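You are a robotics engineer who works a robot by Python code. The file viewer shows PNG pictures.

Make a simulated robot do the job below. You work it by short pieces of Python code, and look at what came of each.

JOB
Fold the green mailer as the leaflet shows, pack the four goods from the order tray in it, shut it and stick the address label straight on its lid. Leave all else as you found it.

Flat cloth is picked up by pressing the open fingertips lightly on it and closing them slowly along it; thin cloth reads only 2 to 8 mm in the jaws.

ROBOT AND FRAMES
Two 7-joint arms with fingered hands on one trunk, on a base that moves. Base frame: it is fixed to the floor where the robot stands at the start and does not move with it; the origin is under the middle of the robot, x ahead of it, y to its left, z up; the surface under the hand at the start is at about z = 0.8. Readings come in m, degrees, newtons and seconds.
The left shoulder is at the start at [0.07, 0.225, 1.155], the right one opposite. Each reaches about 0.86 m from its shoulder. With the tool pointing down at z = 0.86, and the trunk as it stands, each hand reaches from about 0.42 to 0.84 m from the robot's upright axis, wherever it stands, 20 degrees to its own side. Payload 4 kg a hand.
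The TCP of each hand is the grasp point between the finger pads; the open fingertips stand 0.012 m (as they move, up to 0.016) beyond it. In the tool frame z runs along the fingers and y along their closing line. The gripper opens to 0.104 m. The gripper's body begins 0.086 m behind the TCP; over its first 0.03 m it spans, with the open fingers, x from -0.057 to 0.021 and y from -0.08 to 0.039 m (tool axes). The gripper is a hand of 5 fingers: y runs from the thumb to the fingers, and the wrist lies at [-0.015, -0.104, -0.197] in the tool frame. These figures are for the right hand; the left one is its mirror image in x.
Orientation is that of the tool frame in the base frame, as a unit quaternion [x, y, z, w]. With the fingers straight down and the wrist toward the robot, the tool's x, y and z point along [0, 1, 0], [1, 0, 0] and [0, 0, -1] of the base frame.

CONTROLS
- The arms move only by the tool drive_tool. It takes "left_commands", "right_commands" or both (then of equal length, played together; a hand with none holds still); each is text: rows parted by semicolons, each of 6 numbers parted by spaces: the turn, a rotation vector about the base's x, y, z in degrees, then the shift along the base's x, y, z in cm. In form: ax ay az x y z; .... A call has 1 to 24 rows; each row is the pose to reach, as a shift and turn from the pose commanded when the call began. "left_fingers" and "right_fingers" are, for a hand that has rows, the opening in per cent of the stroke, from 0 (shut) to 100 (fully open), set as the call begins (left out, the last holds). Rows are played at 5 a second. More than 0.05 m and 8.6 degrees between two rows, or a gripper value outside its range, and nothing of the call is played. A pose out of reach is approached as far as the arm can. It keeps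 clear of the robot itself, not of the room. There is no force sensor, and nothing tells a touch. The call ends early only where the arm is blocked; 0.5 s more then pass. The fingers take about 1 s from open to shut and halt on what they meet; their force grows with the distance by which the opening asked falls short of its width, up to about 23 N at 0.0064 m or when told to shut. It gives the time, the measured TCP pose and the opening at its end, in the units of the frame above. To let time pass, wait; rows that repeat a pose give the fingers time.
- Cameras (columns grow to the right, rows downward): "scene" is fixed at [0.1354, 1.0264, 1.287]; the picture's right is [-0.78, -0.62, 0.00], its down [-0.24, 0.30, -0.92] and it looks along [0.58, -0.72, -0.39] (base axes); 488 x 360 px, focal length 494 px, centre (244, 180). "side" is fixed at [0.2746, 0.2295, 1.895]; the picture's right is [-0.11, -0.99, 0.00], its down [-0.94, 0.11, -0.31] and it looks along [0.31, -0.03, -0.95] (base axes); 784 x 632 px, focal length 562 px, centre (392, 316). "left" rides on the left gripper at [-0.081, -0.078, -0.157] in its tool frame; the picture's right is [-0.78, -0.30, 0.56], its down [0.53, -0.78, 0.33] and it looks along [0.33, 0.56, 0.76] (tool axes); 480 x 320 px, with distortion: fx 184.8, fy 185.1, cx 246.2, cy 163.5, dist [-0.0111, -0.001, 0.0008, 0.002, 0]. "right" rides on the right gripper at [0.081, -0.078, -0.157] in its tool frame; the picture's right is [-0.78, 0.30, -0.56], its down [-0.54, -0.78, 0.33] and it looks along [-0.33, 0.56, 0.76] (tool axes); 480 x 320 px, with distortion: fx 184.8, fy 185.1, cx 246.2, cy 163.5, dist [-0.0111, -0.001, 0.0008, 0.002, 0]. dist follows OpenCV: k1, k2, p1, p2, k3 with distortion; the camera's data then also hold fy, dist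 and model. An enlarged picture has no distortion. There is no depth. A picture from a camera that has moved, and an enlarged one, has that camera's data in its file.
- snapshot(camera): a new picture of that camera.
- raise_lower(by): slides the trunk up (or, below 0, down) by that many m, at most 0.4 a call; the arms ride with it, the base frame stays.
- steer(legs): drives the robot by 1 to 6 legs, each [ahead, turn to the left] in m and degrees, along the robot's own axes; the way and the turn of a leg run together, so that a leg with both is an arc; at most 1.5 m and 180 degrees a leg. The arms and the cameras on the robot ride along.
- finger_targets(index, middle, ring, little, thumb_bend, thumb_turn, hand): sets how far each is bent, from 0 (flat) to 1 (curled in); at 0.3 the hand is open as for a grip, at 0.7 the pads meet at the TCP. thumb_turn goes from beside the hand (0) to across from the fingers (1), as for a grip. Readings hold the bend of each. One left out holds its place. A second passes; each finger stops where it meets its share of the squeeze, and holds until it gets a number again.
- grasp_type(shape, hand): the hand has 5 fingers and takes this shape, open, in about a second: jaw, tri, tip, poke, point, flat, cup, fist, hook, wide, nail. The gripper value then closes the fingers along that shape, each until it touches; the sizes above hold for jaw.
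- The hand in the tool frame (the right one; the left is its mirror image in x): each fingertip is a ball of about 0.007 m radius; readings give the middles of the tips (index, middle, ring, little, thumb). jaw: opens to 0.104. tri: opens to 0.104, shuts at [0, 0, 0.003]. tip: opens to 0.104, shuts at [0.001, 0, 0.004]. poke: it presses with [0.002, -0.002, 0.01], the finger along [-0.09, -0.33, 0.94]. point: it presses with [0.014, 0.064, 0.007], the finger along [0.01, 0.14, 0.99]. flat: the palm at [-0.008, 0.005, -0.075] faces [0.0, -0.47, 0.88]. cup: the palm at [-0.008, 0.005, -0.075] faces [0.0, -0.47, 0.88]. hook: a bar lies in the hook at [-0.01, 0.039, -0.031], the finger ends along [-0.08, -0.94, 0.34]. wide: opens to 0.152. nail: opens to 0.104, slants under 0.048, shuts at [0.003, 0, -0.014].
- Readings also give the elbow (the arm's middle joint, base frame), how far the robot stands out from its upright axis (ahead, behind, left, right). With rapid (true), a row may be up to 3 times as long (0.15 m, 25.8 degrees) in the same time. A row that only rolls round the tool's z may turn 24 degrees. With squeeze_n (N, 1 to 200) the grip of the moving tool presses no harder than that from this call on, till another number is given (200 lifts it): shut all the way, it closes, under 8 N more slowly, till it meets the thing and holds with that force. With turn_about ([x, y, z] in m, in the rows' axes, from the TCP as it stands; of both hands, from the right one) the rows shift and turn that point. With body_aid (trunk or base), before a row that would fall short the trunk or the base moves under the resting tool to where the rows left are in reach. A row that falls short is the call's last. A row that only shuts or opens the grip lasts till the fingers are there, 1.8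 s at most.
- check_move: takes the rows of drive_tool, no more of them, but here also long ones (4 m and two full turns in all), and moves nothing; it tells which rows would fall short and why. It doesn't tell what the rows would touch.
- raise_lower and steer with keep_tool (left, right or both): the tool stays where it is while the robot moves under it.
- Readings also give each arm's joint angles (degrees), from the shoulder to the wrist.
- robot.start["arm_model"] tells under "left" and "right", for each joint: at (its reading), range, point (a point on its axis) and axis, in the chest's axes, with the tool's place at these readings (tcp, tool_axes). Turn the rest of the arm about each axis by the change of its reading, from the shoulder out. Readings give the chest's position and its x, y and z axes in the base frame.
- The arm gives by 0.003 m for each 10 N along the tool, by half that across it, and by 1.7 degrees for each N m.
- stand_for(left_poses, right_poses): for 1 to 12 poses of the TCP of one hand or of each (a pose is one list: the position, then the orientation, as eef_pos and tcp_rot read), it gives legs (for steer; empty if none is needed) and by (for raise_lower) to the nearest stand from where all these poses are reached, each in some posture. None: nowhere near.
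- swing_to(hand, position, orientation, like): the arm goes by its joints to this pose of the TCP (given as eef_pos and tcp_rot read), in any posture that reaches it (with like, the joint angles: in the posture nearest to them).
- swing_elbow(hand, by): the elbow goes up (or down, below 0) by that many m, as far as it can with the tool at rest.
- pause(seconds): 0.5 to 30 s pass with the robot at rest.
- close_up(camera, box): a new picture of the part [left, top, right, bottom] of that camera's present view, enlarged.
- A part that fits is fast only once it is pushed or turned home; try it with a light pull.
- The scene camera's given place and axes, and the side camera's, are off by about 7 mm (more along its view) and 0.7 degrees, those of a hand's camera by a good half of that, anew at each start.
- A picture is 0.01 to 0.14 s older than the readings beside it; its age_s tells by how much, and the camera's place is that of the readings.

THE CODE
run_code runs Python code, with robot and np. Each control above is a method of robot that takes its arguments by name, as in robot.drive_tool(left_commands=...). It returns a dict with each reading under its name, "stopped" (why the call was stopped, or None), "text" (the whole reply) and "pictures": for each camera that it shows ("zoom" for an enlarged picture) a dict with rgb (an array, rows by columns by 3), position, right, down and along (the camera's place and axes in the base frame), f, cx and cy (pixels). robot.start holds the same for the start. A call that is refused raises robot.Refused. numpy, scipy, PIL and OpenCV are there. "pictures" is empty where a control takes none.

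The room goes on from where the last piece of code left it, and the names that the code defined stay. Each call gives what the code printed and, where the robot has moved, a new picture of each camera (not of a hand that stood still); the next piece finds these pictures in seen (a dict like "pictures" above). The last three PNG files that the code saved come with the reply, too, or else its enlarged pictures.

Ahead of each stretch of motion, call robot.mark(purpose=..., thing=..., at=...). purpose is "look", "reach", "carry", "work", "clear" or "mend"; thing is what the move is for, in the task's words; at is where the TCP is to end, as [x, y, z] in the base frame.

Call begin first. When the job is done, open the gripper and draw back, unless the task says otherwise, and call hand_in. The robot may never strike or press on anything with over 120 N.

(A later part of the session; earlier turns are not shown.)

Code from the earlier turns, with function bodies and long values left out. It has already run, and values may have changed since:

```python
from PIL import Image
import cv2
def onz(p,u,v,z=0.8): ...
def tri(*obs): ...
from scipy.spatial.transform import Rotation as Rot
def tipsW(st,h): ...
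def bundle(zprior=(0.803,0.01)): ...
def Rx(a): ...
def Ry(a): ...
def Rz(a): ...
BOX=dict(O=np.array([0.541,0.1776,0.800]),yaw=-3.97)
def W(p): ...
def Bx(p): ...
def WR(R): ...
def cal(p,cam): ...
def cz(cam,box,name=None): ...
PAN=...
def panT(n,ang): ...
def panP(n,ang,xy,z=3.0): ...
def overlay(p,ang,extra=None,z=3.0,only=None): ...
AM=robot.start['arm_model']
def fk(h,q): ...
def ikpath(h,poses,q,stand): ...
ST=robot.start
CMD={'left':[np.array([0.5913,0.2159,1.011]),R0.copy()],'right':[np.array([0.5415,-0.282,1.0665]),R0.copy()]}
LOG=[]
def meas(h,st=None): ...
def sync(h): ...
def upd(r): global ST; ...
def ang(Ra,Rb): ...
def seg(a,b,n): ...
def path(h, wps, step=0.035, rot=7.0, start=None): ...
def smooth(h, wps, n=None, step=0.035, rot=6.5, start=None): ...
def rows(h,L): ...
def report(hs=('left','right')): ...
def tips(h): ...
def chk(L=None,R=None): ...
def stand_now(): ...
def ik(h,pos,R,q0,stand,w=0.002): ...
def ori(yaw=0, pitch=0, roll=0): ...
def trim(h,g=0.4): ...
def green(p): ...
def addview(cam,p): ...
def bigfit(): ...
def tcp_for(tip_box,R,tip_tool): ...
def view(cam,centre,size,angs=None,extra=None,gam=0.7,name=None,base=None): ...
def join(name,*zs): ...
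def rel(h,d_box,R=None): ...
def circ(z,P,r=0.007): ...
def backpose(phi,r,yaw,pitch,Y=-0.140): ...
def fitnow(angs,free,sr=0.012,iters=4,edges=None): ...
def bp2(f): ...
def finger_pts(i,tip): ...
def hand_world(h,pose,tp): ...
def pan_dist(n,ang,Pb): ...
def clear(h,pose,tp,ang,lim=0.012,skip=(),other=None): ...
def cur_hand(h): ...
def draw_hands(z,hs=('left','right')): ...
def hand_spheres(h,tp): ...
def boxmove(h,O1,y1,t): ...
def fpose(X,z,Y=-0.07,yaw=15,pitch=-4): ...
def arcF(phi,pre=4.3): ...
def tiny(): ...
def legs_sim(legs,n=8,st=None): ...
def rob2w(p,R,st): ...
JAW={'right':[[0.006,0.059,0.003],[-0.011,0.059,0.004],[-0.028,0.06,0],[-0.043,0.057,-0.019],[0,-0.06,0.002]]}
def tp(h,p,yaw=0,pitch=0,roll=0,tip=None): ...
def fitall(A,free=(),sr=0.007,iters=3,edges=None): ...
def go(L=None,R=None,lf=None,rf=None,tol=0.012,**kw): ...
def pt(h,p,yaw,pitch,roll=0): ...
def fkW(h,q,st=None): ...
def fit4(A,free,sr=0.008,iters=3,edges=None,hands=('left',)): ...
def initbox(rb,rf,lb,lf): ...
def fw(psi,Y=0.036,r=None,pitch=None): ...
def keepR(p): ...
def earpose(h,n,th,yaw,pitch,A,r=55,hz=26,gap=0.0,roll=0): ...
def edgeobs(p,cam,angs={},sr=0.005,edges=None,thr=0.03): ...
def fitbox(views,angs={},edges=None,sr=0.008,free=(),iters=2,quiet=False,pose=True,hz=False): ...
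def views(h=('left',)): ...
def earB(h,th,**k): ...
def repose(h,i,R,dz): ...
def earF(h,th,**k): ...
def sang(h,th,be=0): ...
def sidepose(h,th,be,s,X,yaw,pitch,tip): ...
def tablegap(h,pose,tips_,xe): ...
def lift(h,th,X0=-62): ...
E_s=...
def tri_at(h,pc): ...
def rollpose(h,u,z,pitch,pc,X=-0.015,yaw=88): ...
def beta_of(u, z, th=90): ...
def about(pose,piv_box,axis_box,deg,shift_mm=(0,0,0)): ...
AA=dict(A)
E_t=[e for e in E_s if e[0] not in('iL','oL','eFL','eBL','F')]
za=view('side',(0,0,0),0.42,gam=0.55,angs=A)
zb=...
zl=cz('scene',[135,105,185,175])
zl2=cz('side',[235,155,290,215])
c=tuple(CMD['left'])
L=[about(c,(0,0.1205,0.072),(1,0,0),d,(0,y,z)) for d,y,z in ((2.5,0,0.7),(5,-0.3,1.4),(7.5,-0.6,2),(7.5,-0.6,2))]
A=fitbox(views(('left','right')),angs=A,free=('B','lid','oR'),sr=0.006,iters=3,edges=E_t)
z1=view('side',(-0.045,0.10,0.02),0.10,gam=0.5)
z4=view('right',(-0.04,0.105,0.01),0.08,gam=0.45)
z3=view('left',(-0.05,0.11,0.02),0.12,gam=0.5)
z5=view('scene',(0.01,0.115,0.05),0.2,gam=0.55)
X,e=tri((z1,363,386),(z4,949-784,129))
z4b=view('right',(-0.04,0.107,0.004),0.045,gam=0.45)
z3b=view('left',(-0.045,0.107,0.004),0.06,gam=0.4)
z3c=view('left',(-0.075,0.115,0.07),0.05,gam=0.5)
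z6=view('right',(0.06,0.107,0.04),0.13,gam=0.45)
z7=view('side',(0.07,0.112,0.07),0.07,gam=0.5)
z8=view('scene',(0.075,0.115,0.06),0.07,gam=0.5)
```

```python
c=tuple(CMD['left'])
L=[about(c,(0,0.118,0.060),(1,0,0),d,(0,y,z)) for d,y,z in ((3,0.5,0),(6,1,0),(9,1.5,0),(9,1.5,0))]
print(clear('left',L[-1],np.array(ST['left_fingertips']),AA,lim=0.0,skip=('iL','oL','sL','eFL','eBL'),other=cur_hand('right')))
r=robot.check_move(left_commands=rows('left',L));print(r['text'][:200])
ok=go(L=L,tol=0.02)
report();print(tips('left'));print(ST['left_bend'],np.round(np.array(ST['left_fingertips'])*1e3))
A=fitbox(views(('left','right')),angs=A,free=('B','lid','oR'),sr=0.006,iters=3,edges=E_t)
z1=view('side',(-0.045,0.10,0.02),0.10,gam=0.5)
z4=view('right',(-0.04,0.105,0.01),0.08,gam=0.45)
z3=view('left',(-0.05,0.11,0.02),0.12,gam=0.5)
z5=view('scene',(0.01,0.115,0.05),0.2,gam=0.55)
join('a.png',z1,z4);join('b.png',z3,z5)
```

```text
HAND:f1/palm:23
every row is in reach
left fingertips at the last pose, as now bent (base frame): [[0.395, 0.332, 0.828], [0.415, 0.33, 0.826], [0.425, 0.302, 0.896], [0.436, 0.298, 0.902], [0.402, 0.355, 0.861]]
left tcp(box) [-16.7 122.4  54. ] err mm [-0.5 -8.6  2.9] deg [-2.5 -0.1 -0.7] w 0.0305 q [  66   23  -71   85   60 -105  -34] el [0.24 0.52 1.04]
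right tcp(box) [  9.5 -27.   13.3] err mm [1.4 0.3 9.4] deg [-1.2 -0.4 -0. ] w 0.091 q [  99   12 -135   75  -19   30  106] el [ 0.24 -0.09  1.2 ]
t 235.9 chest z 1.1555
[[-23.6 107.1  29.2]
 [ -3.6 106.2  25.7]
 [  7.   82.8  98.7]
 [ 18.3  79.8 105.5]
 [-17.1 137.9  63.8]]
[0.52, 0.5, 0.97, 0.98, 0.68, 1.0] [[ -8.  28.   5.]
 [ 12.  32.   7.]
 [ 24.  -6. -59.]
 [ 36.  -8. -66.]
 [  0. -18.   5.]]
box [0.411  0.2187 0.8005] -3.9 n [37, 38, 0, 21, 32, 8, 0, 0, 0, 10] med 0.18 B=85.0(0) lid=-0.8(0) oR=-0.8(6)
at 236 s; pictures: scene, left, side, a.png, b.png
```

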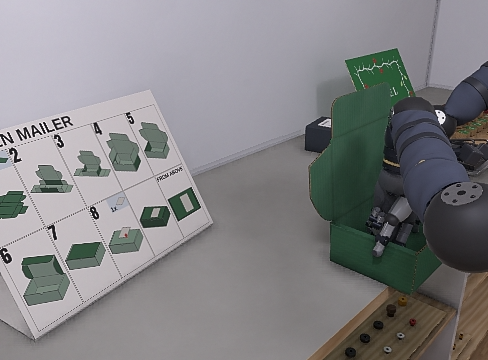

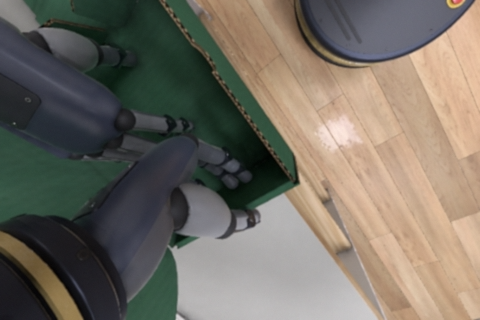

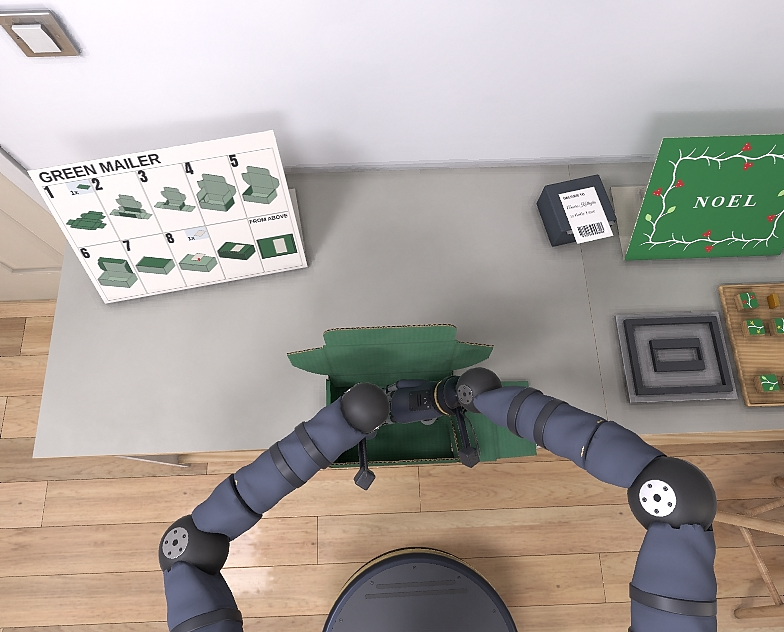

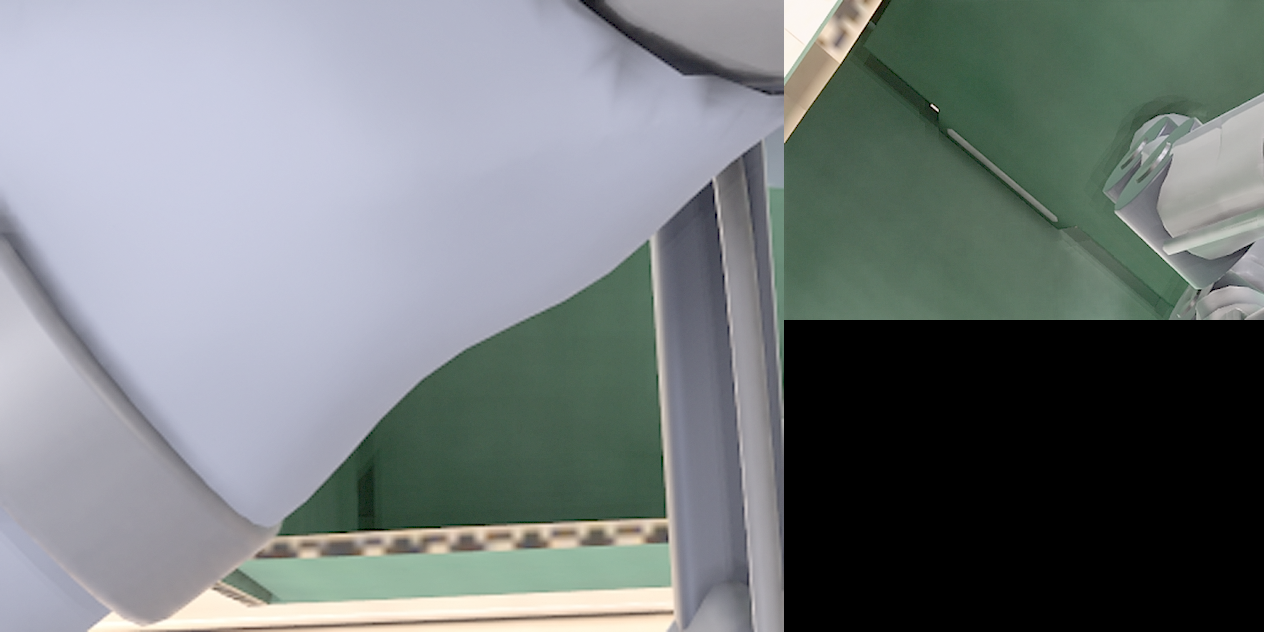

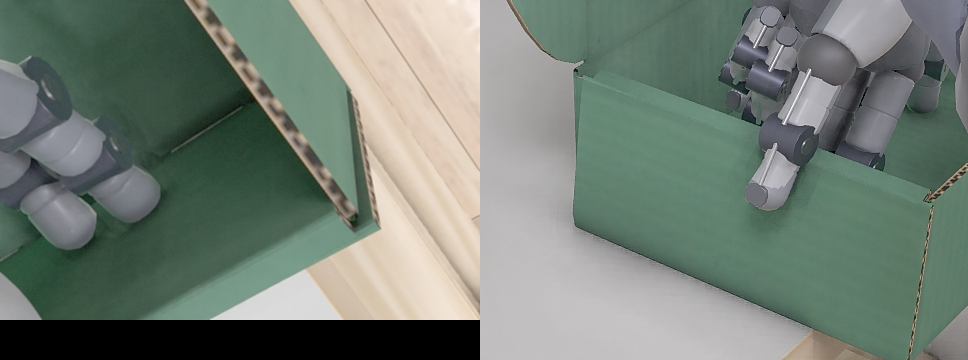

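```python
sync('left')
W3=rollpose('left',91,92,0,40,X=-0.012)
robot.mark(purpose='mend',thing='left inner side panel tabs',at=[float(x) for x in W3[0]])
L=path('left',[rollpose('left',99,30,-34,40,X=-0.013),rollpose('left',98,42,-16,40,X=-0.012),W3],step=0.025,rot=8)
AA=dict(A);AA.update(sang('left',90,176))
for P in L: print(clear('left',P,tri_at('left',40),AA,lim=0.003,other=cur_hand('right')))
ok=go(L=L,lf=40)
report()
A=fitbox(views(('left','right')),angs=A,free=('B','lid','oR'),sr=0.006,iters=3,edges=E_t)
z1=view('side',(-0.0,0.10,0.02),0.22,gam=0.5)
z4=view('right',(-0.02,0.105,0.02),0.18,gam=0.45)
z3=view('left',(-0.03,0.11,0.02),0.2,gam=0.5)
z5=view('scene',(0.01,0.115,0.05),0.2,gam=0.55)
join('a.png',z1,z4);join('b.png',z3,z5)
```

```text
iL/t1:-2 iL/t0:-1 HAND:f1/f1:29
iL/t1:-1 iL/t0:-0 HAND:f1/f1:32
iL/t1:-0 iL/t0:1 iL/f2:2 HAND:f1/f1:35
iL/t1:1 sL/f2:1 iL/t0:1 iL/f2:2 HAND:f1/f1:38
iL/t1:1 iL/f2:1 iL/t0:2 sL/f2:2 HAND:f1/f1:43


left tcp(box) [-13.8 124.1  95. ] err mm [-0.2  5.3 -1. ] deg [2.5 0.5 0.3] w 0.0402 q [ 55  38 -45  88  88 -87 -50] el [0.18 0.61 1.01]
right tcp(box) [  8.3 -32.2  13.3] err mm [0.8 0.9 9.4] deg [-0.5 -0.5  0.1] w 0.0954 q [  99   12 -134   75  -19   30  105] el [ 0.24 -0.1   1.19]
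t 237.9 chest z 1.155
box [0.411  0.2201 0.8005] -3.86 n [38, 36, 0, 21, 34, 13, 22, 0, 0, 11] med 0.23 B=84.9(0) lid=-0.9(0) oR=0.5(12)
at 238 s; pictures: scene, right, left, side, a.png, b.png
```

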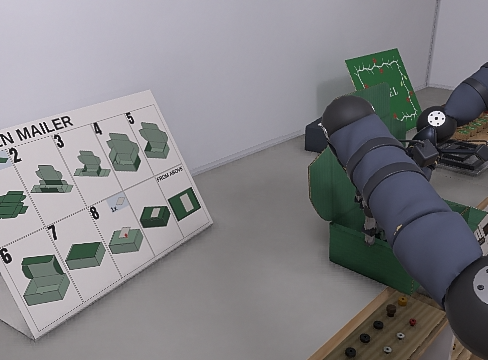

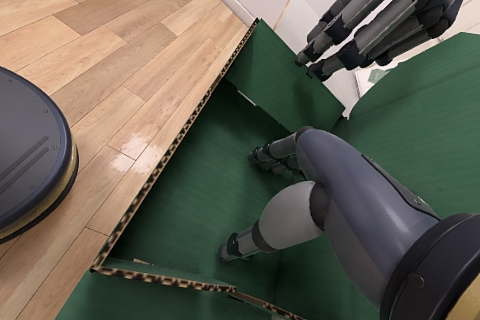

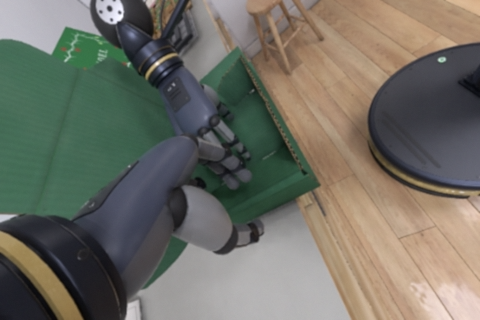

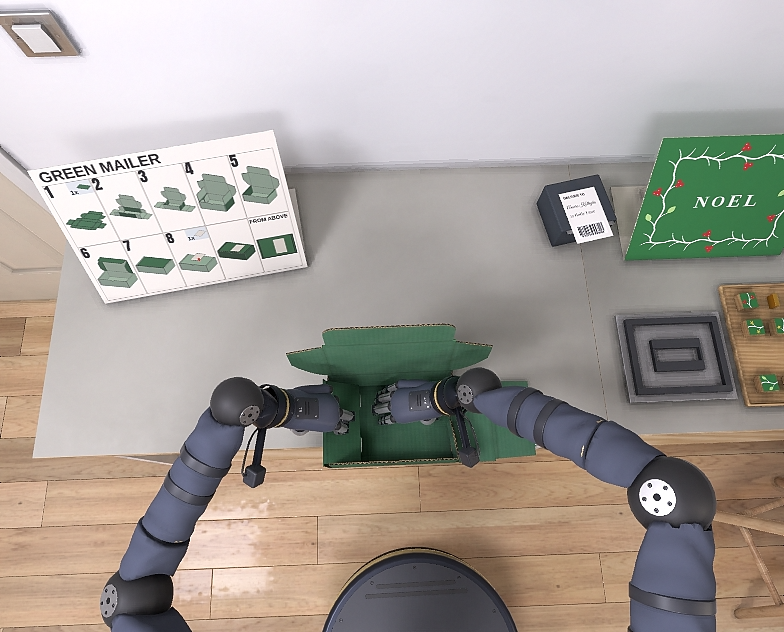

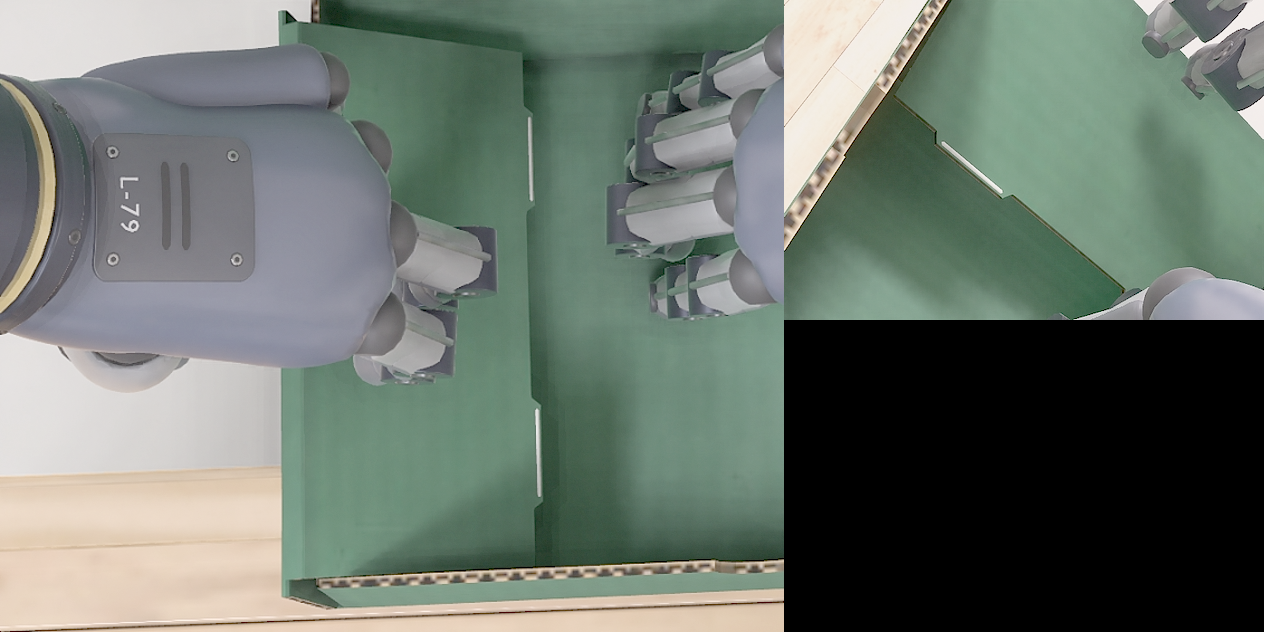

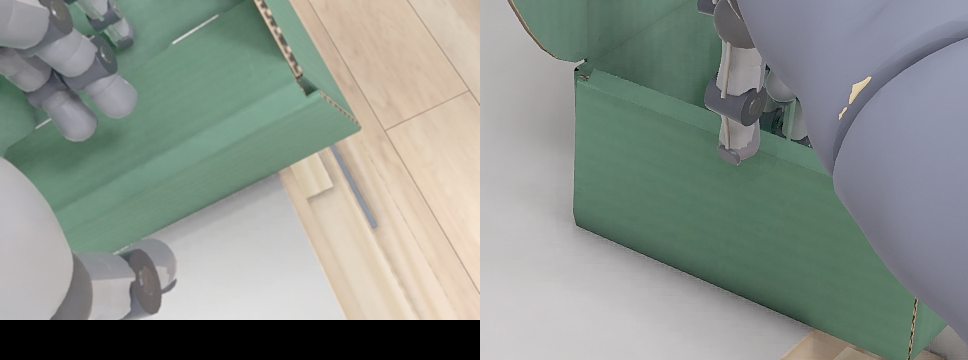

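```python
sync('left')
PAN['sL']=('oL',(0,191.5),(1,0,0),[(-74,191.5),(74,191.5),(74,194.5),(-74,194.5)])
PAN['iL']=('sL',(0,194.5),(1,0,0),[(-74,194.5),(74,194.5),(70.7,266.3),(-70.7,266.3)])
X,e=tri((z1,540,497),(z4,942-784,142));print('ridge front end',(Bx(X)*1e3).round(1),e)
print('outer top front corner',(Bx(onz(z1,283,597,0.8775))*1e3).round(1))
def jaw_at(h,pc):
    t=np.array(JAW[h],float);f=pc/100
    s=np.array([[0.006,0.007,0.004],[-0.011,0.007,0.004],[-0.027,0.008,0],[-0.042,0.01,-0.012],[0,-0.008,0.003]])
    if h=='left': s[:,0]*=-1
    return s+(t-s)*f
def beta_of(u,z,th=90):
    for be in np.arange(0,190,0.5):
        R,t=panT('iL',sang('left',th,be));q=(np.array([0,u/1e3,z/1e3])-t)@R
        if q[2]<-0.0068: return be,q[1]*1e3-194.5
    return 190,0
def jp(h,u,z,pitch=0,X=-0.012,yaw=89):
    sg=1 if h=='left' else -1
    return tp(h,(X,sg*u/1e3,z/1e3),yaw,pitch,0,tip=(0,0,0))
oth=cur_hand('right')
for u,z,pi,pc in [(97,50,0,50),(98,38,0,50),(107,29,0,50),(107,29,0,25),(116,20,0,40),(116,20,0,9),(116,17,0,9),(116,17,-5,9),(116,17,5,9)]:
    P=jp('left',u,z,pi);t=jaw_at('left',pc);F=Bx(P[0]+P[1]@t[1])*1e3;be,s=beta_of(F[1],F[2]);AA=dict(A);AA.update(sang('left',90,be))
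    print((u,z,pi,pc),'F',F.round(0),'be',be,'s %.0f'%s,'thumb',(Bx(P[0]+P[1]@t[4])*1e3).round(0),clear('left',P,t,AA,lim=0.010,skip=('eFL','eBL'),other=oth))
tiny()
```

```text
ridge front end [-53.4  58.5  37.9] [0.0003, 0.0003]
outer top front corner [-78.8 124.4  77. ]
(97, 50, 0, 50) F [-0. 64. 46.] be 132.0 s 59 thumb [-13. 131.  48.] iL/t1:0 iL/t0:1 oL/t4:3 iL/t2:4 oL/f4:10 HAND:f1/f2:22
(98, 38, 0, 50) F [-0. 65. 34.] be 140.5 s 65 thumb [-13. 132.  36.] iL/t1:0 iL/t0:1 iL/t2:3 oL/t4:4 oL/thenar:9 sL/thenar:9 oL/f4:9
(107, 29, 0, 50) F [-0. 74. 25.] be 151.5 s 66 thumb [-13. 141.  27.] iL/t1:1 iL/t0:1 iL/t2:3 iL/t3:10 HAND:f1/f1:28
(107, 29, 0, 25) F [-1. 87. 25.] be 162.5 s 58 thumb [-12. 128.  26.] oL/t4:0 iL/t1:1 iL/t0:1 iL/t2:2 iL/t3:7 oL/thenar:7 oL/f4:8
(116, 20, 0, 40) F [-1. 88. 16.] be 165.5 s 66 thumb [-13. 145.  17.] iL/t1:0 iL/t0:1 iL/t2:2 iL/t3:5 floor/t1:6 floor/t0:7 iL/palm:9
(116, 20, 0, 9) F [ -1. 105.  16.] be 180.0 s 61 thumb [-12. 129.  17.] iL/t1:0 iL/t0:0 iL/t2:1 oL/t4:1 iL/t3:2 oL/t1:6 floor/t1:6
(116, 17, 0, 9) F [ -1. 105.  13.] be 180.0 s 64 thumb [-12. 129.  14.] iL/t1:0 iL/t0:0 iL/t2:1 oL/t4:1 iL/t3:2 floor/t1:3 floor/t0:3
(116, 17, -5, 9) F [ -1. 105.  12.] be 180.5 s 65 thumb [-12. 129.  15.] iL/t1:0 iL/t0:1 oL/t4:1 iL/t2:1 floor/t1:2 floor/t0:2 iL/t3:4
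(116, 17, 5, 9) F [ -1. 104.  14.] be 180.0 s 63 thumb [-12. 128.  13.] iL/t1:0 oL/t4:1 iL/t0:1 iL/t2:1 iL/t3:1 iL/f3:3 sL/palm:4
at 238 s; pictures: none, as the robot has not moved
```

```python
robot.mark(purpose='work',thing='left inner side panel tabs',at=[float(x) for x in jp('left',116,18)[0]])
upd(robot.grasp_type(shape='jaw',hand='left'));sync('left')
L=[jp('left',*x) for x in [(117,92),(107,84),(100,72),(98,60),(97,49),(98,38)]]
ok=go(L=L,lf=50)
print(tips('left'),ST['left_width'])
ok=go(L=[jp('left',103,32),jp('left',108,27)],lf=24)
print(tips('left'),ST['left_width'])
ok=go(L=[jp('left',112,23),jp('left',116,19),jp('left',116,19)],lf=0)
report();print(tips('left'));print(ST['left_bend'],np.round(np.array(ST['left_fingertips'])*1e3))
A=fitbox(views(('left','right')),angs=A,free=('B','lid','oR'),sr=0.006,iters=3,edges=E_t)
z1=view('side',(-0.045,0.10,0.02),0.10,gam=0.5)
z4=view('right',(-0.03,0.105,0.01),0.11,gam=0.45)
z3=view('left',(-0.05,0.11,0.02),0.14,gam=0.5)
z5=view('scene',(0.01,0.115,0.05),0.2,gam=0.55)
join('a.png',z1,z4);join('b.png',z3,z5)
```

```text
[[-14.   65.4  32.1]
 [  2.5  65.3  31.9]
 [ 18.3  64.9  35.7]
 [ 33.2  63.   48.3]
 [-10.4 133.   32.8]] 0.053
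[[-15.5  86.6  23. ]
 [  1.4  84.2  23.7]
 [ 17.3  87.   26.6]
 [ 32.7  86.8  37.8]
 [ -9.6 131.5  24.6]] 0.0363
left tcp(box) [ -9.8 119.   19.1] err mm [2.4 2.8 0.1] deg [-0.1 -0.1  0.2] w 0.0197 q [ 48  37 -47  83  87 -78 -59] el [0.17 0.6  0.98]
right tcp(box) [  8.5 -33.7  13.6] err mm [0.9 0.8 9.7] deg [-0.4 -0.5 -0. ] w 0.0953 q [  98   12 -134   75  -19   30  105] el [ 0.24 -0.1   1.19]
t 243.3 chest z 1.1555
[[-14.2 106.1  17. ]
 [  1.3 105.3  16.5]
 [ 18.1  99.9  18.7]
 [ 32.9 104.7  31.2]
 [-10.8 126.1  19.1]]
[0.67, 0.66, 0.61, 0.66, 0.65, 1.0] [[ -5.  13.   2.]
 [ 11.  14.   3.]
 [ 28.  20.   0.]
 [ 42.  15. -12.]
 [ -1.  -7.   0.]]
box [0.4101 0.2199 0.8005] -3.79 n [37, 37, 0, 21, 47, 14, 28, 0, 0, 11] med 0.29 B=84.4(0) lid=0.1(0) oR=0.4(12)
at 243 s; pictures: scene, left, side, a.png, b.png
```

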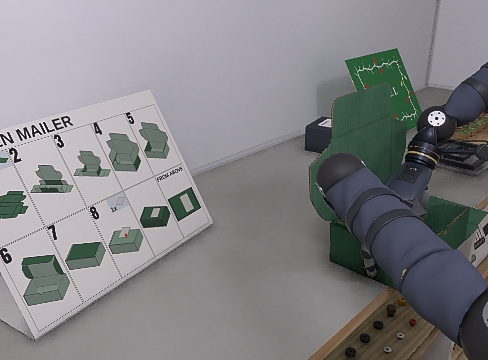

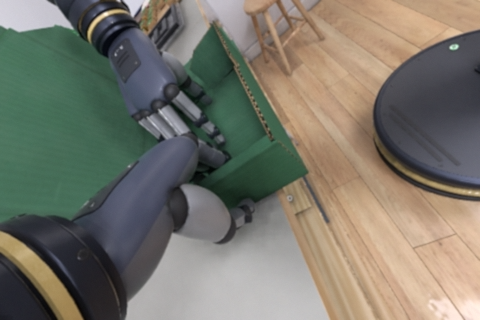

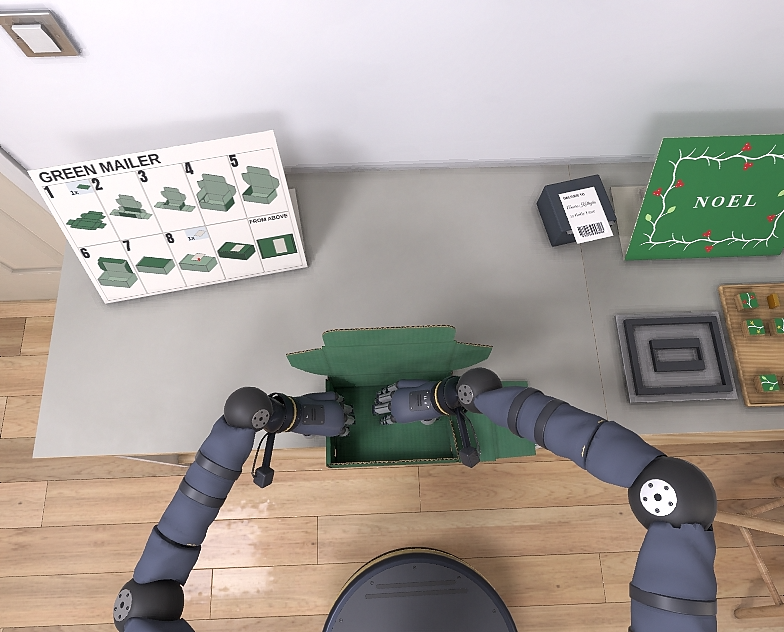

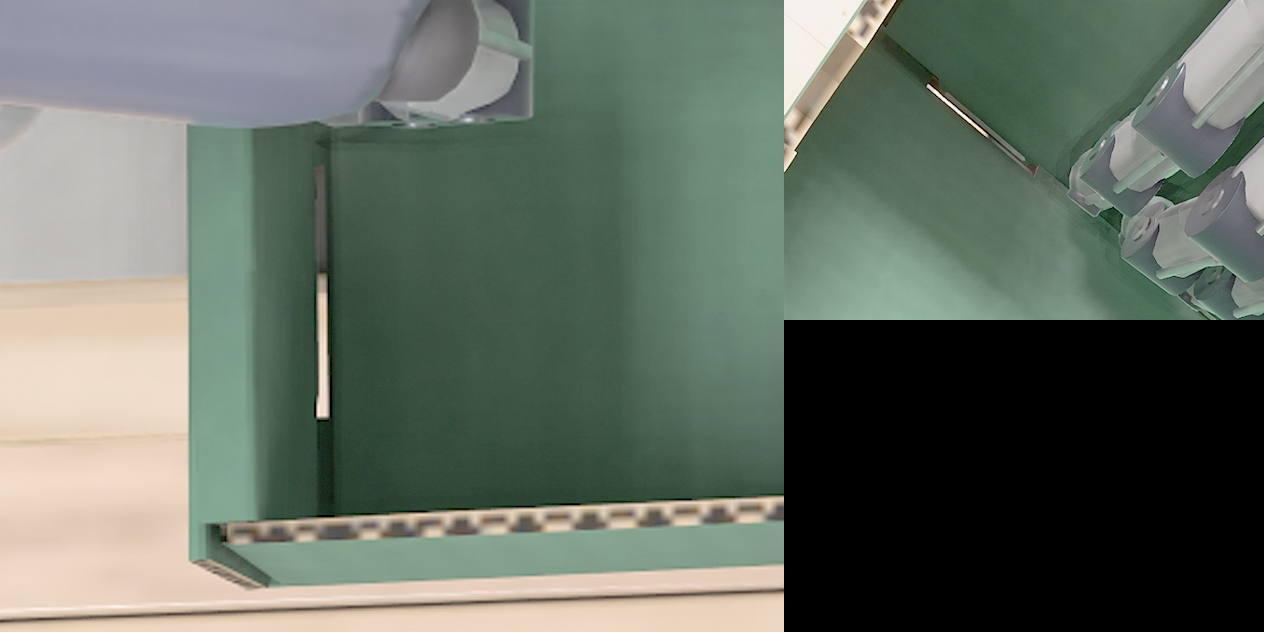

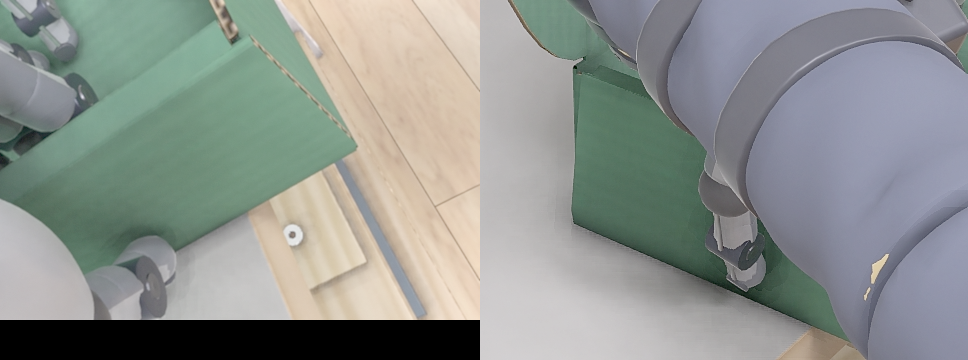

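```python
for l in LOG[-26:-10]:
    R=Rot.from_quat(l['left_tcp_rot']).as_matrix();t=Bx(tipsW(l,'left'))*1e3
    zb=Rz(-BOX['yaw'])@R[:,2];yb=Rz(-BOX['yaw'])@R[:,1]
    print(l['clock'],l['left_shape'],l['left_width'],'idx',t[0].round(0),'mid',t[1].round(0),'th',t[4].round(0),'pitch %.0f'%np.degrees(np.arcsin(yb[2])),'yaw %.0f'%np.degrees(np.arctan2(yb[1],yb[0])),np.round(l['robot x, y, heading'],3))
print(AM['right']['range'],stand_now())
zz=view('side',(-0.03,-0.22,0.0),0.3,gam=0.7,angs=A,name='a.png')
```

```text
202.0 point 0.0 idx [36. 68. 20.] mid [ 21. 152.  55.] th [ 16. 100.  38.] pitch 17 yaw -64 [-0.133  0.205 -3.2  ]
203.8 point 0.0958 idx [ 40. 142.  23.] mid [ 39. 230.  53.] th [ 25. 177.  39.] pitch 20 yaw -73 [-0.133  0.205 -3.2  ]
207.0 point 0.0958 idx [-101.  154.   29.] mid [-138.  235.   56.] th [-129.  181.   44.] pitch 22 yaw -50 [-0.133  0.205 -3.2  ]
209.6 point 0.0958 idx [-32.  67.  18.] mid [-30. 153.  52.] th [-45. 103.  35.] pitch 16 yaw -76 [-0.133  0.205 -3.2  ]
211.3 point 0.0958 idx [-36. 141.  28.] mid [-58. 227.  58.] th [-59. 173.  44.] pitch 20 yaw -61 [-0.133  0.205 -3.2  ]
213.2 point 0.0958 idx [-97. 290.  29.] mid [-151.  365.   31.] th [-132.  313.   31.] pitch 38 yaw -40 [-0.133  0.205 -3.2  ]
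214.1 tri 0.0921 idx [-95. 294.  24.] mid [-87. 311.  20.] th [-159.  358.  -46.] pitch 38 yaw -40 [-0.133  0.205 -3.2  ]
217.6 tri 0.1011 idx [-60. 214.  93.] mid [-45. 218.  94.] th [-89. 291.  11.] pitch 46 yaw -65 [-0.133  0.205 -3.2  ]
219.8 tri 0.102 idx [-23. 113. 129.] mid [ -6. 111. 134.] th [-21. 191.  47.] pitch 48 yaw -85 [-0.133  0.205 -3.2  ]
221.9 tri 0.0512 idx [-24.  54.  88.] mid [-6. 55. 89.] th [-18. 116.  68.] pitch 20 yaw -88 [-0.133  0.205 -3.2  ]
224.2 tri 0.05 idx [-26.  46.  44.] mid [-8. 47. 44.] th [-21. 111.  53.] pitch -7 yaw -87 [-0.133  0.205 -3.1  ]
225.0 tri 0.0434 idx [-25.  57.  37.] mid [-7. 55. 37.] th [-20. 113.  50.] pitch -12 yaw -87 [-0.133  0.205 -3.2  ]
226.1 tri 0.0344 idx [-24.  69.  33.] mid [-8. 68. 33.] th [-19. 111.  46.] pitch -15 yaw -87 [-0.133  0.205 -3.2  ]
227.3 tri 0.0322 idx [-25.  70.  33.] mid [-7. 69. 33.] th [-19. 111.  46.] pitch -15 yaw -87 [-0.133  0.205 -3.2  ]
228.1 fingers 0.0253 idx [-23.  72.  33.] mid [-4. 73. 33.] th [-18. 111.  47.] pitch -15 yaw -87 [-0.133  0.205 -3.2  ]
229.0 fingers 0.0216 idx [-23.  75.  33.] mid [-4. 73. 33.] th [-17. 109.  44.] pitch -15 yaw -87 [-0.133  0.205 -3.2  ]
[[-66.0, 170.0], [-23.0, 147.0], [-147.0, 147.0], [2.0, 144.0], [-164.0, 164.0], [-115.0, 115.0], [-172.0, 172.0]] (-0.1393, 0.2068, -3.2, 1.1555)
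at 243 s; pictures: a.png
```

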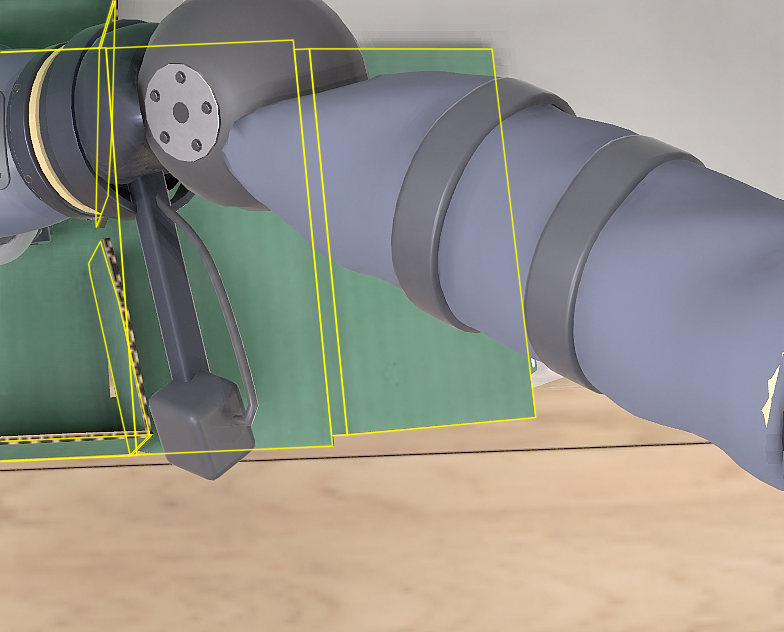

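```python
sd=cal(robot.snapshot(camera='side')['pictures']['side'],'side')
ze=cz('side',[520,400,640,470]);Image.fromarray(np.asarray(ze['rgb']).astype(np.uint8)).save('a.png')
JR=jaw_at('right',100)
def lift2(h,th):
    return sidepose(h,th,0,np.interp(th,[0,20,35,60,90],[54,60,62,58,50]),np.interp(th,[0,10,25,45,85],[-66,-65,-60,-56,-24]),np.interp(th,[0,8,44,80],[30,32,62,86]),np.interp(th,[0,60,90],[45,46,48]),JR[0])
R3=tp('right',(-0.108,-0.272,0.022),32,42,0,tip=JR[0]);R4=tp('right',(-0.090,-0.262,-0.014),30,45,0,tip=JR[0]);R5=tp('right',(-0.068,-0.252,-0.012),30,45,0,tip=JR[0])
sync('left')
RR=smooth('right',[rel('right',(0,0,130)),rel('right',(0,-20,135)),tp('right',(-0.02,-0.16,0.15),65,18,0,tip=(0,0,0)),tp('right',(-0.11,-0.27,0.10),36,38,0,tip=JR[0]),R3],step=0.04,rot=7)
LH=jp('left',30,6.5,1.0,X=-0.008)
LL=smooth('left',[jp('left',117,130,0,X=-0.01),jp('left',117,135,0,X=-0.01),jp('left',30,150,0,X=-0.008),jp('left',30,110,1,X=-0.008),jp('left',30,22,1,X=-0.008)],n=len(RR)-2)+[jp('left',30,12,1,X=-0.008),LH]
print(len(RR),len(LL))
A.update(sang('left',90,180));A['eFL']=A['eBL']=90
JL=jaw_at('left',100)
for a,b in zip(LL,RR):
    print((Bx(a[0])*1e3).round(0),(Bx(b[0])*1e3).round(0),'L',clear('left',a,JL,A,lim=0.008,other=hand_world('right',b,JR)),'| R',clear('right',b,JR,A,lim=0.008),tablegap('right',b,JR,-0.040))
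R6=path('right',[R4,R5]+[lift2('right',t) for t in (4,10,17,25,34,44,53,60,67,74,80,85,89,91)],start=R3,step=0.03)
ths=None
for P in R6: print((Bx(P[0]+P[1]@JR[0])*1e3).round(0),(Bx(P[0]+P[1]@JR[4])*1e3).round(0),tablegap('right',P,JR,-0.040))
for o in ikpath('right',RR[::3]+R6[::2],ST['right_joint angles'],stand_now()): print(o)
chk(L=LL,R=RR)
```

```text
15 15
[ -9. 119.  34.] [  8. -35.  29.] L HAND:t1/t2:21 | R eBR/f4:4 eBR/t4:4 eFR/f4:6 eFR/t4:6 t4:18
[ -9. 118.  50.] [  8. -37.  55.] L HAND:t0/t1:23 | R eBR/t4:4 eBR/f4:5 eFR/t4:6 t4:45
[ -9. 117.  69.] [  7. -43.  84.] L HAND:t0/f1:27 | R  t4:72
[ -9. 114.  89.] [  2. -60. 110.] L HAND:t0/f1:42 | R  t4:96
[ -9. 107. 110.] [ -9. -88. 122.] L  | R  t4:105
[ -9.  88. 126.] [ -22. -116.  123.] L  | R  t4:102
[ -9.  64. 126.] [ -37. -144.  118.] L  | R  t4:95
[ -8.  45. 112.] [ -53. -173.  110.] L  | R  t4:89
[-8. 35. 92.] [ -70. -201.   99.] L  | R  t4:86
[-8. 32. 71.] [ -87. -226.   85.] L  | R  t4:89
[-8. 30. 53.] [-103. -249.   69.] L  | R  t1:92
[-8. 30. 37.] [-118. -269.   51.] L  | R  t1:81
[-8. 30. 22.] [-131. -286.   31.] L  | R  t2:71
[-8. 30. 12.] [-140. -297.    9.] L floor/t4:-1 floor/t1:-1 floor/t0:0 floor/t2:3 | R  t2:60
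[-8. 30.  6.] [-144. -301.  -15.] L floor/t4:-7 floor/t1:-6 floor/t0:-5 floor/t2:-2 | R  t2:50
[ -99. -267.    4.] [-170. -317.  -77.] t2:36
[ -90. -262.  -14.] [-160. -310.  -97.] t2:27
[ -68. -252.  -12.] [-138. -300.  -95.] t2:5
[ -66. -253.    3.] [-135. -302.  -81.] t2:4
[ -65. -254.   17.] [-132. -306.  -67.] t2:14
[ -63. -253.   34.] [-124. -312.  -50.] t1:29
[ -60. -249.   54.] [-114. -314.  -30.] t1:47
[ -59. -245.   64.] [-109. -313.  -20.] t1:57
[ -58. -241.   74.] [-103. -312.  -10.] t4:56
[ -57. -233.   84.] [ -97. -307.   -0.] t4:50
[ -56. -225.   94.] [ -90. -302.    9.] t4:44
[ -50. -209.  108.] [ -75. -289.   23.] t4:35
[ -44. -195.  118.] [ -63. -276.   33.] t4:33
[ -38. -180.  124.] [ -51. -262.   39.] t4:33
[ -33. -164.  129.] [ -38. -246.   43.] t4:36
[ -28. -150.  132.] [ -28. -232.   45.] t4:38
[ -24. -139.  133.] [ -24. -220.   46.] t4:38
[ -24. -130.  133.] [ -24. -210.   45.] t4:38
[ -24. -125.  133.] [ -24. -206.   45.] t4:38
(array([  82.,   22., -101.,   76.,  -65.,   45.,  131.]), np.float64(0.0), array([ 0.22, -0.15,  1.11]), 41)
(array([ 88.,  31., -96.,  87., -67.,  48., 140.]), np.float64(0.0), array([ 0.2 , -0.19,  1.14]), 32)
(array([ 74.,  56., -84., 111., -86.,  36., 158.]), np.float64(0.0), array([ 0.1 , -0.29,  1.1 ]), 14)
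(array([  -1.,   53.,  -10.,  125., -105.,   40.,  154.]), np.float64(0.0001), array([-0.08, -0.29,  0.96]), 18)
(array([  0.,  84., -49., 124., -93., -22., 150.]), np.float64(0.0), array([-0.09, -0.35,  1.11]), 20)
(array([ 12.,  75., -72., 113., -99., -39., 152.]), np.float64(0.0), array([-0.07, -0.34,  1.06]), 20)
(array([ 19.,  69., -77., 107., -97., -39., 150.]), np.float64(0.0), array([-0.05, -0.32,  1.03]), 22)
(array([  27.,   73.,  -82.,  110., -101.,  -37.,  156.]), np.float64(0.0), array([-0.05, -0.33,  1.06]), 16)
(array([  88.,   69., -147.,  108., -105.,  -47.,  172.]), np.float64(0.0045), array([ 0.03, -0.33,  1.13]), 0)
(array([  92.,   69., -147.,  110., -108.,  -44.,  172.]), np.float64(0.0241), array([ 0.03, -0.33,  1.14]), 0)
(array([  95.,   67., -147.,  111., -111.,  -42.,  172.]), np.float64(0.0439), array([ 0.04, -0.33,  1.15]), 0)
(array([  99.,   62., -147.,  111., -111.,  -41.,  172.]), np.float64(0.0671), array([ 0.07, -0.32,  1.16]), 0)
(array([ 100.,   54., -147.,  108., -110.,  -43.,  172.]), np.float64(0.0855), array([ 0.1 , -0.29,  1.17]), 0)
(array([ 100.,   49., -147.,  106., -109.,  -45.,  172.]), np.float64(0.091), array([ 0.13, -0.28,  1.18]), 0)
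(array([ 100.,   47., -147.,  106., -108.,  -45.,  172.]), np.float64(0.0871), array([ 0.14, -0.27,  1.18]), 0)
every row is in reach
left fingertips at the last pose, as now bent (base frame): [[0.398, 0.237, 0.804], [0.414, 0.236, 0.805], [0.429, 0.23, 0.807], [0.444, 0.233, 0.819], [0.403, 0.257, 0.807]]
right fingertips at the last pose, as now bent (base frame): [[0.279, -0.047, 0.813], [0.288, -0.061, 0.818], [0.295, -0.076, 0.821], [0.292, -0.096, 0.834], [0.216, -0.088, 0.749]]
at 243 s; pictures: scene, side, a.png
```

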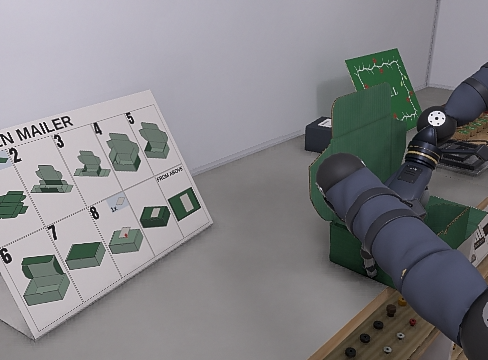

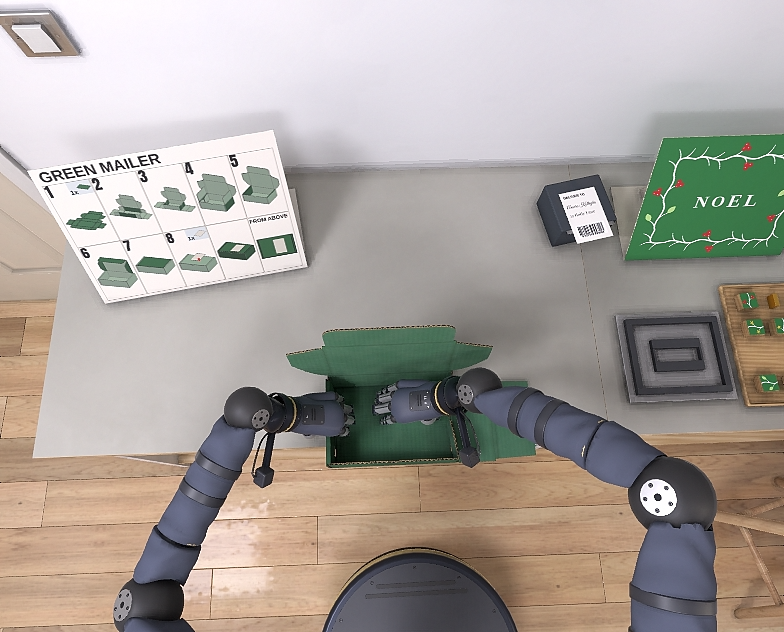

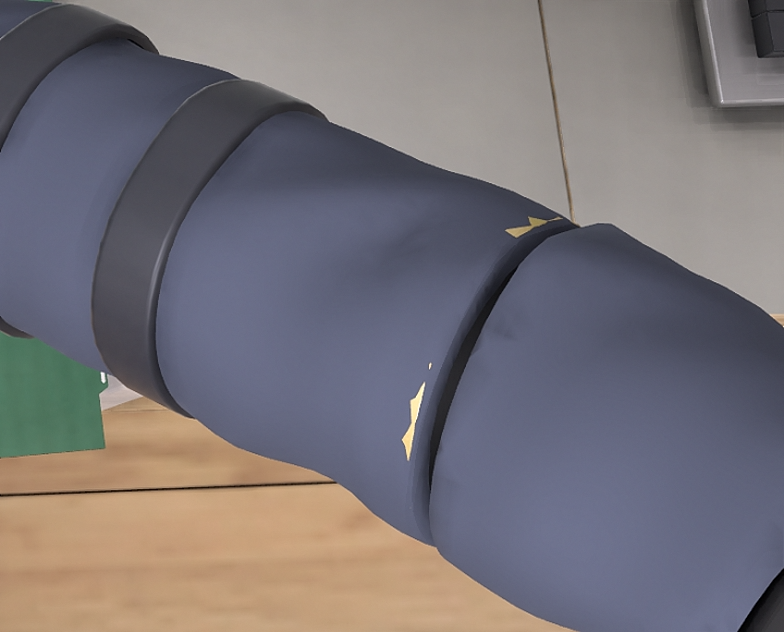

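```python
def rollj(h,u,z,pitch,pc,X=-0.014,yaw=88):
    sg=1 if h=='left' else -1
    t=jaw_at(h,pc);return tp(h,(X,sg*u/1e3,z/1e3),yaw,pitch,0,tip=(t[0]+t[1])/2)
ROLL=[rollj('right',*x) for x in [(83,111,45,48),(68.5,87,20,48),(66,63,10,48),(65,45,0,48)]]+[jp('right',116,19)]
full=[RR[i] for i in (2,4,6,8,10,12,14)]+[R4,R5]+[lift2('right',t) for t in (10,25,44,60,74,85,91)]+ROLL
r=robot.check_move(right_commands=rows('right',full));print(r['text'][:900])
q=np.array([2,46,2,86,-128,70,86.])
back=[lift2('right',t) for t in (44,34,25,17,10,4)]+[R5,R4,R3]
for o in ikpath('right',back,q,stand_now()): print(o)
print()
for o in ikpath('right',[lift2('right',t) for t in (44,60,74,85,91)]+ROLL,q,stand_now()): print(o)
tiny()
```

```text
every row is in reach
right fingertips at the last pose, as now bent (base frame): [[0.388, 0.154, 0.813], [0.405, 0.157, 0.815], [0.421, 0.157, 0.818], [0.437, 0.155, 0.836], [0.386, 0.055, 0.815]]
(array([ -3.,  47.,  -5., 101., -54.,  51.,  97.]), np.float64(0.0), array([-0.09, -0.26,  0.93]), 43)
(array([ -9.,  57., -13., 104., -34.,  34.,  80.]), np.float64(0.0), array([-0.11, -0.3 ,  0.97]), 40)
(array([-14.,  59., -16., 107., -18.,  24.,  64.]), np.float64(0.0), array([-0.12, -0.3 ,  0.98]), 37)
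(array([-19.,  56., -15., 109.,  -7.,  17.,  49.]), np.float64(0.0), array([-0.14, -0.29,  0.97]), 35)
(array([-22.,  51., -13., 110.,   0.,  13.,  38.]), np.float64(0.0), array([-0.16, -0.27,  0.95]), 34)
(array([-23.,  48., -14., 109.,   7.,  12.,  28.]), np.float64(0.0), array([-0.16, -0.26,  0.94]), 35)
(array([-22.,  47., -16., 107.,  16.,  13.,  18.]), np.float64(0.0), array([-0.16, -0.26,  0.94]), 37)
(array([-23.,  57., -24., 108.,  48.,  21.,  -9.]), np.float64(0.0), array([-0.15, -0.29,  0.98]), 36)
(array([-17.,  76., -38., 117.,  75.,  30., -25.]), np.float64(0.0), array([-0.11, -0.34,  1.06]), 27)

(array([ -3.,  47.,  -5., 101., -54.,  51.,  97.]), np.float64(0.0), array([-0.09, -0.26,  0.93]), 43)
(array([ 18.,  55., -30.,  94., -39.,  52.,  90.]), np.float64(0.0), array([-0.02, -0.29,  0.97]), 50)
(array([ 37.,  53., -49.,  85., -31.,  58.,  85.]), np.float64(0.0), array([ 0.04, -0.28,  1.  ]), 57)
(array([ 46.,  50., -59.,  80., -27.,  60.,  82.]), np.float64(0.0), array([ 0.07, -0.27,  1.01]), 55)
(array([ 48.,  49., -63.,  81., -24.,  58.,  81.]), np.float64(0.0), array([ 0.08, -0.27,  1.01]), 57)
(array([ 53.,  44., -68.,  82., -29.,  52.,  86.]), np.float64(0.0), array([ 0.11, -0.25,  1.01]), 62)
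(array([ 71.,  42., -84.,  89., -54.,  46., 116.]), np.float64(0.0), array([ 0.15, -0.24,  1.07]), 55)
(array([ 74.,  39., -88.,  89., -66.,  48., 127.]), np.float64(0.0), array([ 0.17, -0.23,  1.08]), 45)
(array([ 76.,  35., -89.,  88., -77.,  53., 137.]), np.float64(0.0), array([ 0.18, -0.21,  1.09]), 35)
(array([ 71.,  35., -86.,  85., -78.,  54., 131.]), np.float64(0.0), array([ 0.17, -0.21,  1.07]), 41)
at 243 s; pictures: scene, side
```

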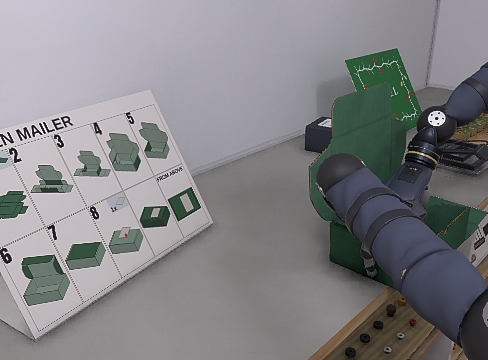

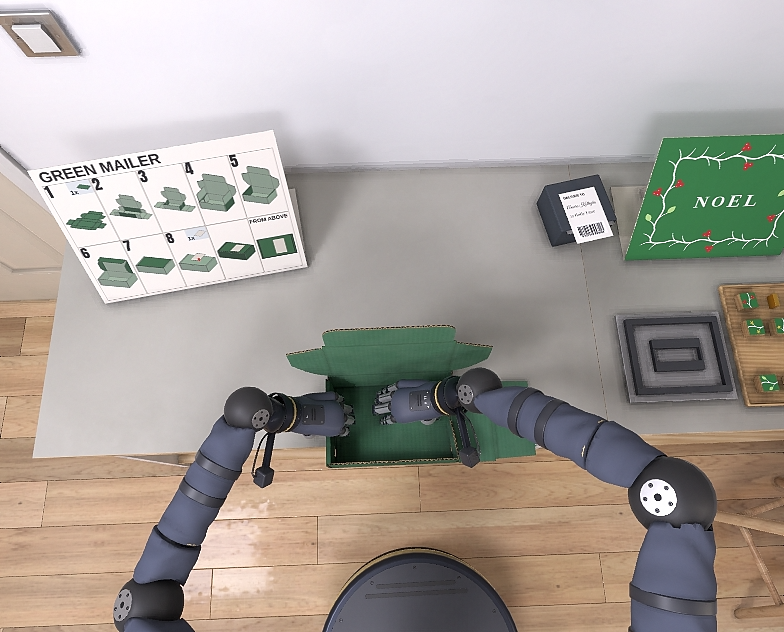

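```python
R3=tp('right',(-0.100,-0.275,0.020),40,40,0,tip=JR[0])
RR=smooth('right',[rel('right',(0,0,130)),rel('right',(0,-20,135)),tp('right',(-0.02,-0.16,0.15),68,18,0,tip=(0,0,0)),tp('right',(-0.10,-0.27,0.10),45,36,0,tip=JR[0]),R3],n=15)
robot.mark(purpose='reach',thing='right side wall',at=[float(x) for x in R3[0]])
ok=go(L=LL,R=RR,lf=100,rf=68)
report();print(tips('left'));print(tips('right'))
A=fitbox(views(('left','right')),angs=A,free=('B','lid','oR','iR'),sr=0.006,iters=3,edges=E_t)
z1=view('side',(0,0,0.02),0.62,gam=0.6)
z2=view('side',(-0.04,-0.25,0.0),0.16,gam=0.7,extra=W(np.array([(-0.04,-u,0) for u in (0.25,0.28,0.3,0.32)])))
z4=view('right',(-0.04,-0.24,0.0),0.2,gam=0.6)
join('a.png',z1,z2);join('b.png',z4)
```

```text
left tcp(box) [-8.  28.2 11.9] err mm [-0.1 -1.8  5.4] deg [-0.8 -0.3 -0.2] w 0.0958 q [ 48  27 -50  83  82 -75 -53] el [0.19 0.55 0.96]
right tcp(box) [-134.1 -308.4  -14.1] err mm [-1.7  1.6  1.5] deg [-0.1 -0.4 -0.4] w 0.1049 q [  0  80 -54 113  60  29  -6] el [-0.08 -0.35  1.08]
t 247.5 chest z 1.1565
[[-12.6 -30.7  10.8]
 [  3.7 -30.3  10.2]
 [ 20.3 -30.3  14. ]
 [ 35.7 -24.3  31.8]
 [ -9.1  88.7   8.8]]
[[-102.4 -274.4   20.6]
 [ -91.5 -286.8   20.5]
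 [ -82.3 -299.9   22.6]
 [ -83.2 -321.9   33.5]
 [-167.2 -336.2  -54. ]]
box [0.4057 0.2238 0.8005] -5.27 n [22, 10, 0, 9, 35, 18, 14, 0, 39, 9] med 0.53 B=85.8(0) lid=1.6(0) oR=-2.6(18) iR=4.7(25)
at 251 s; pictures: scene, right, left, side, a.png, b.png
```

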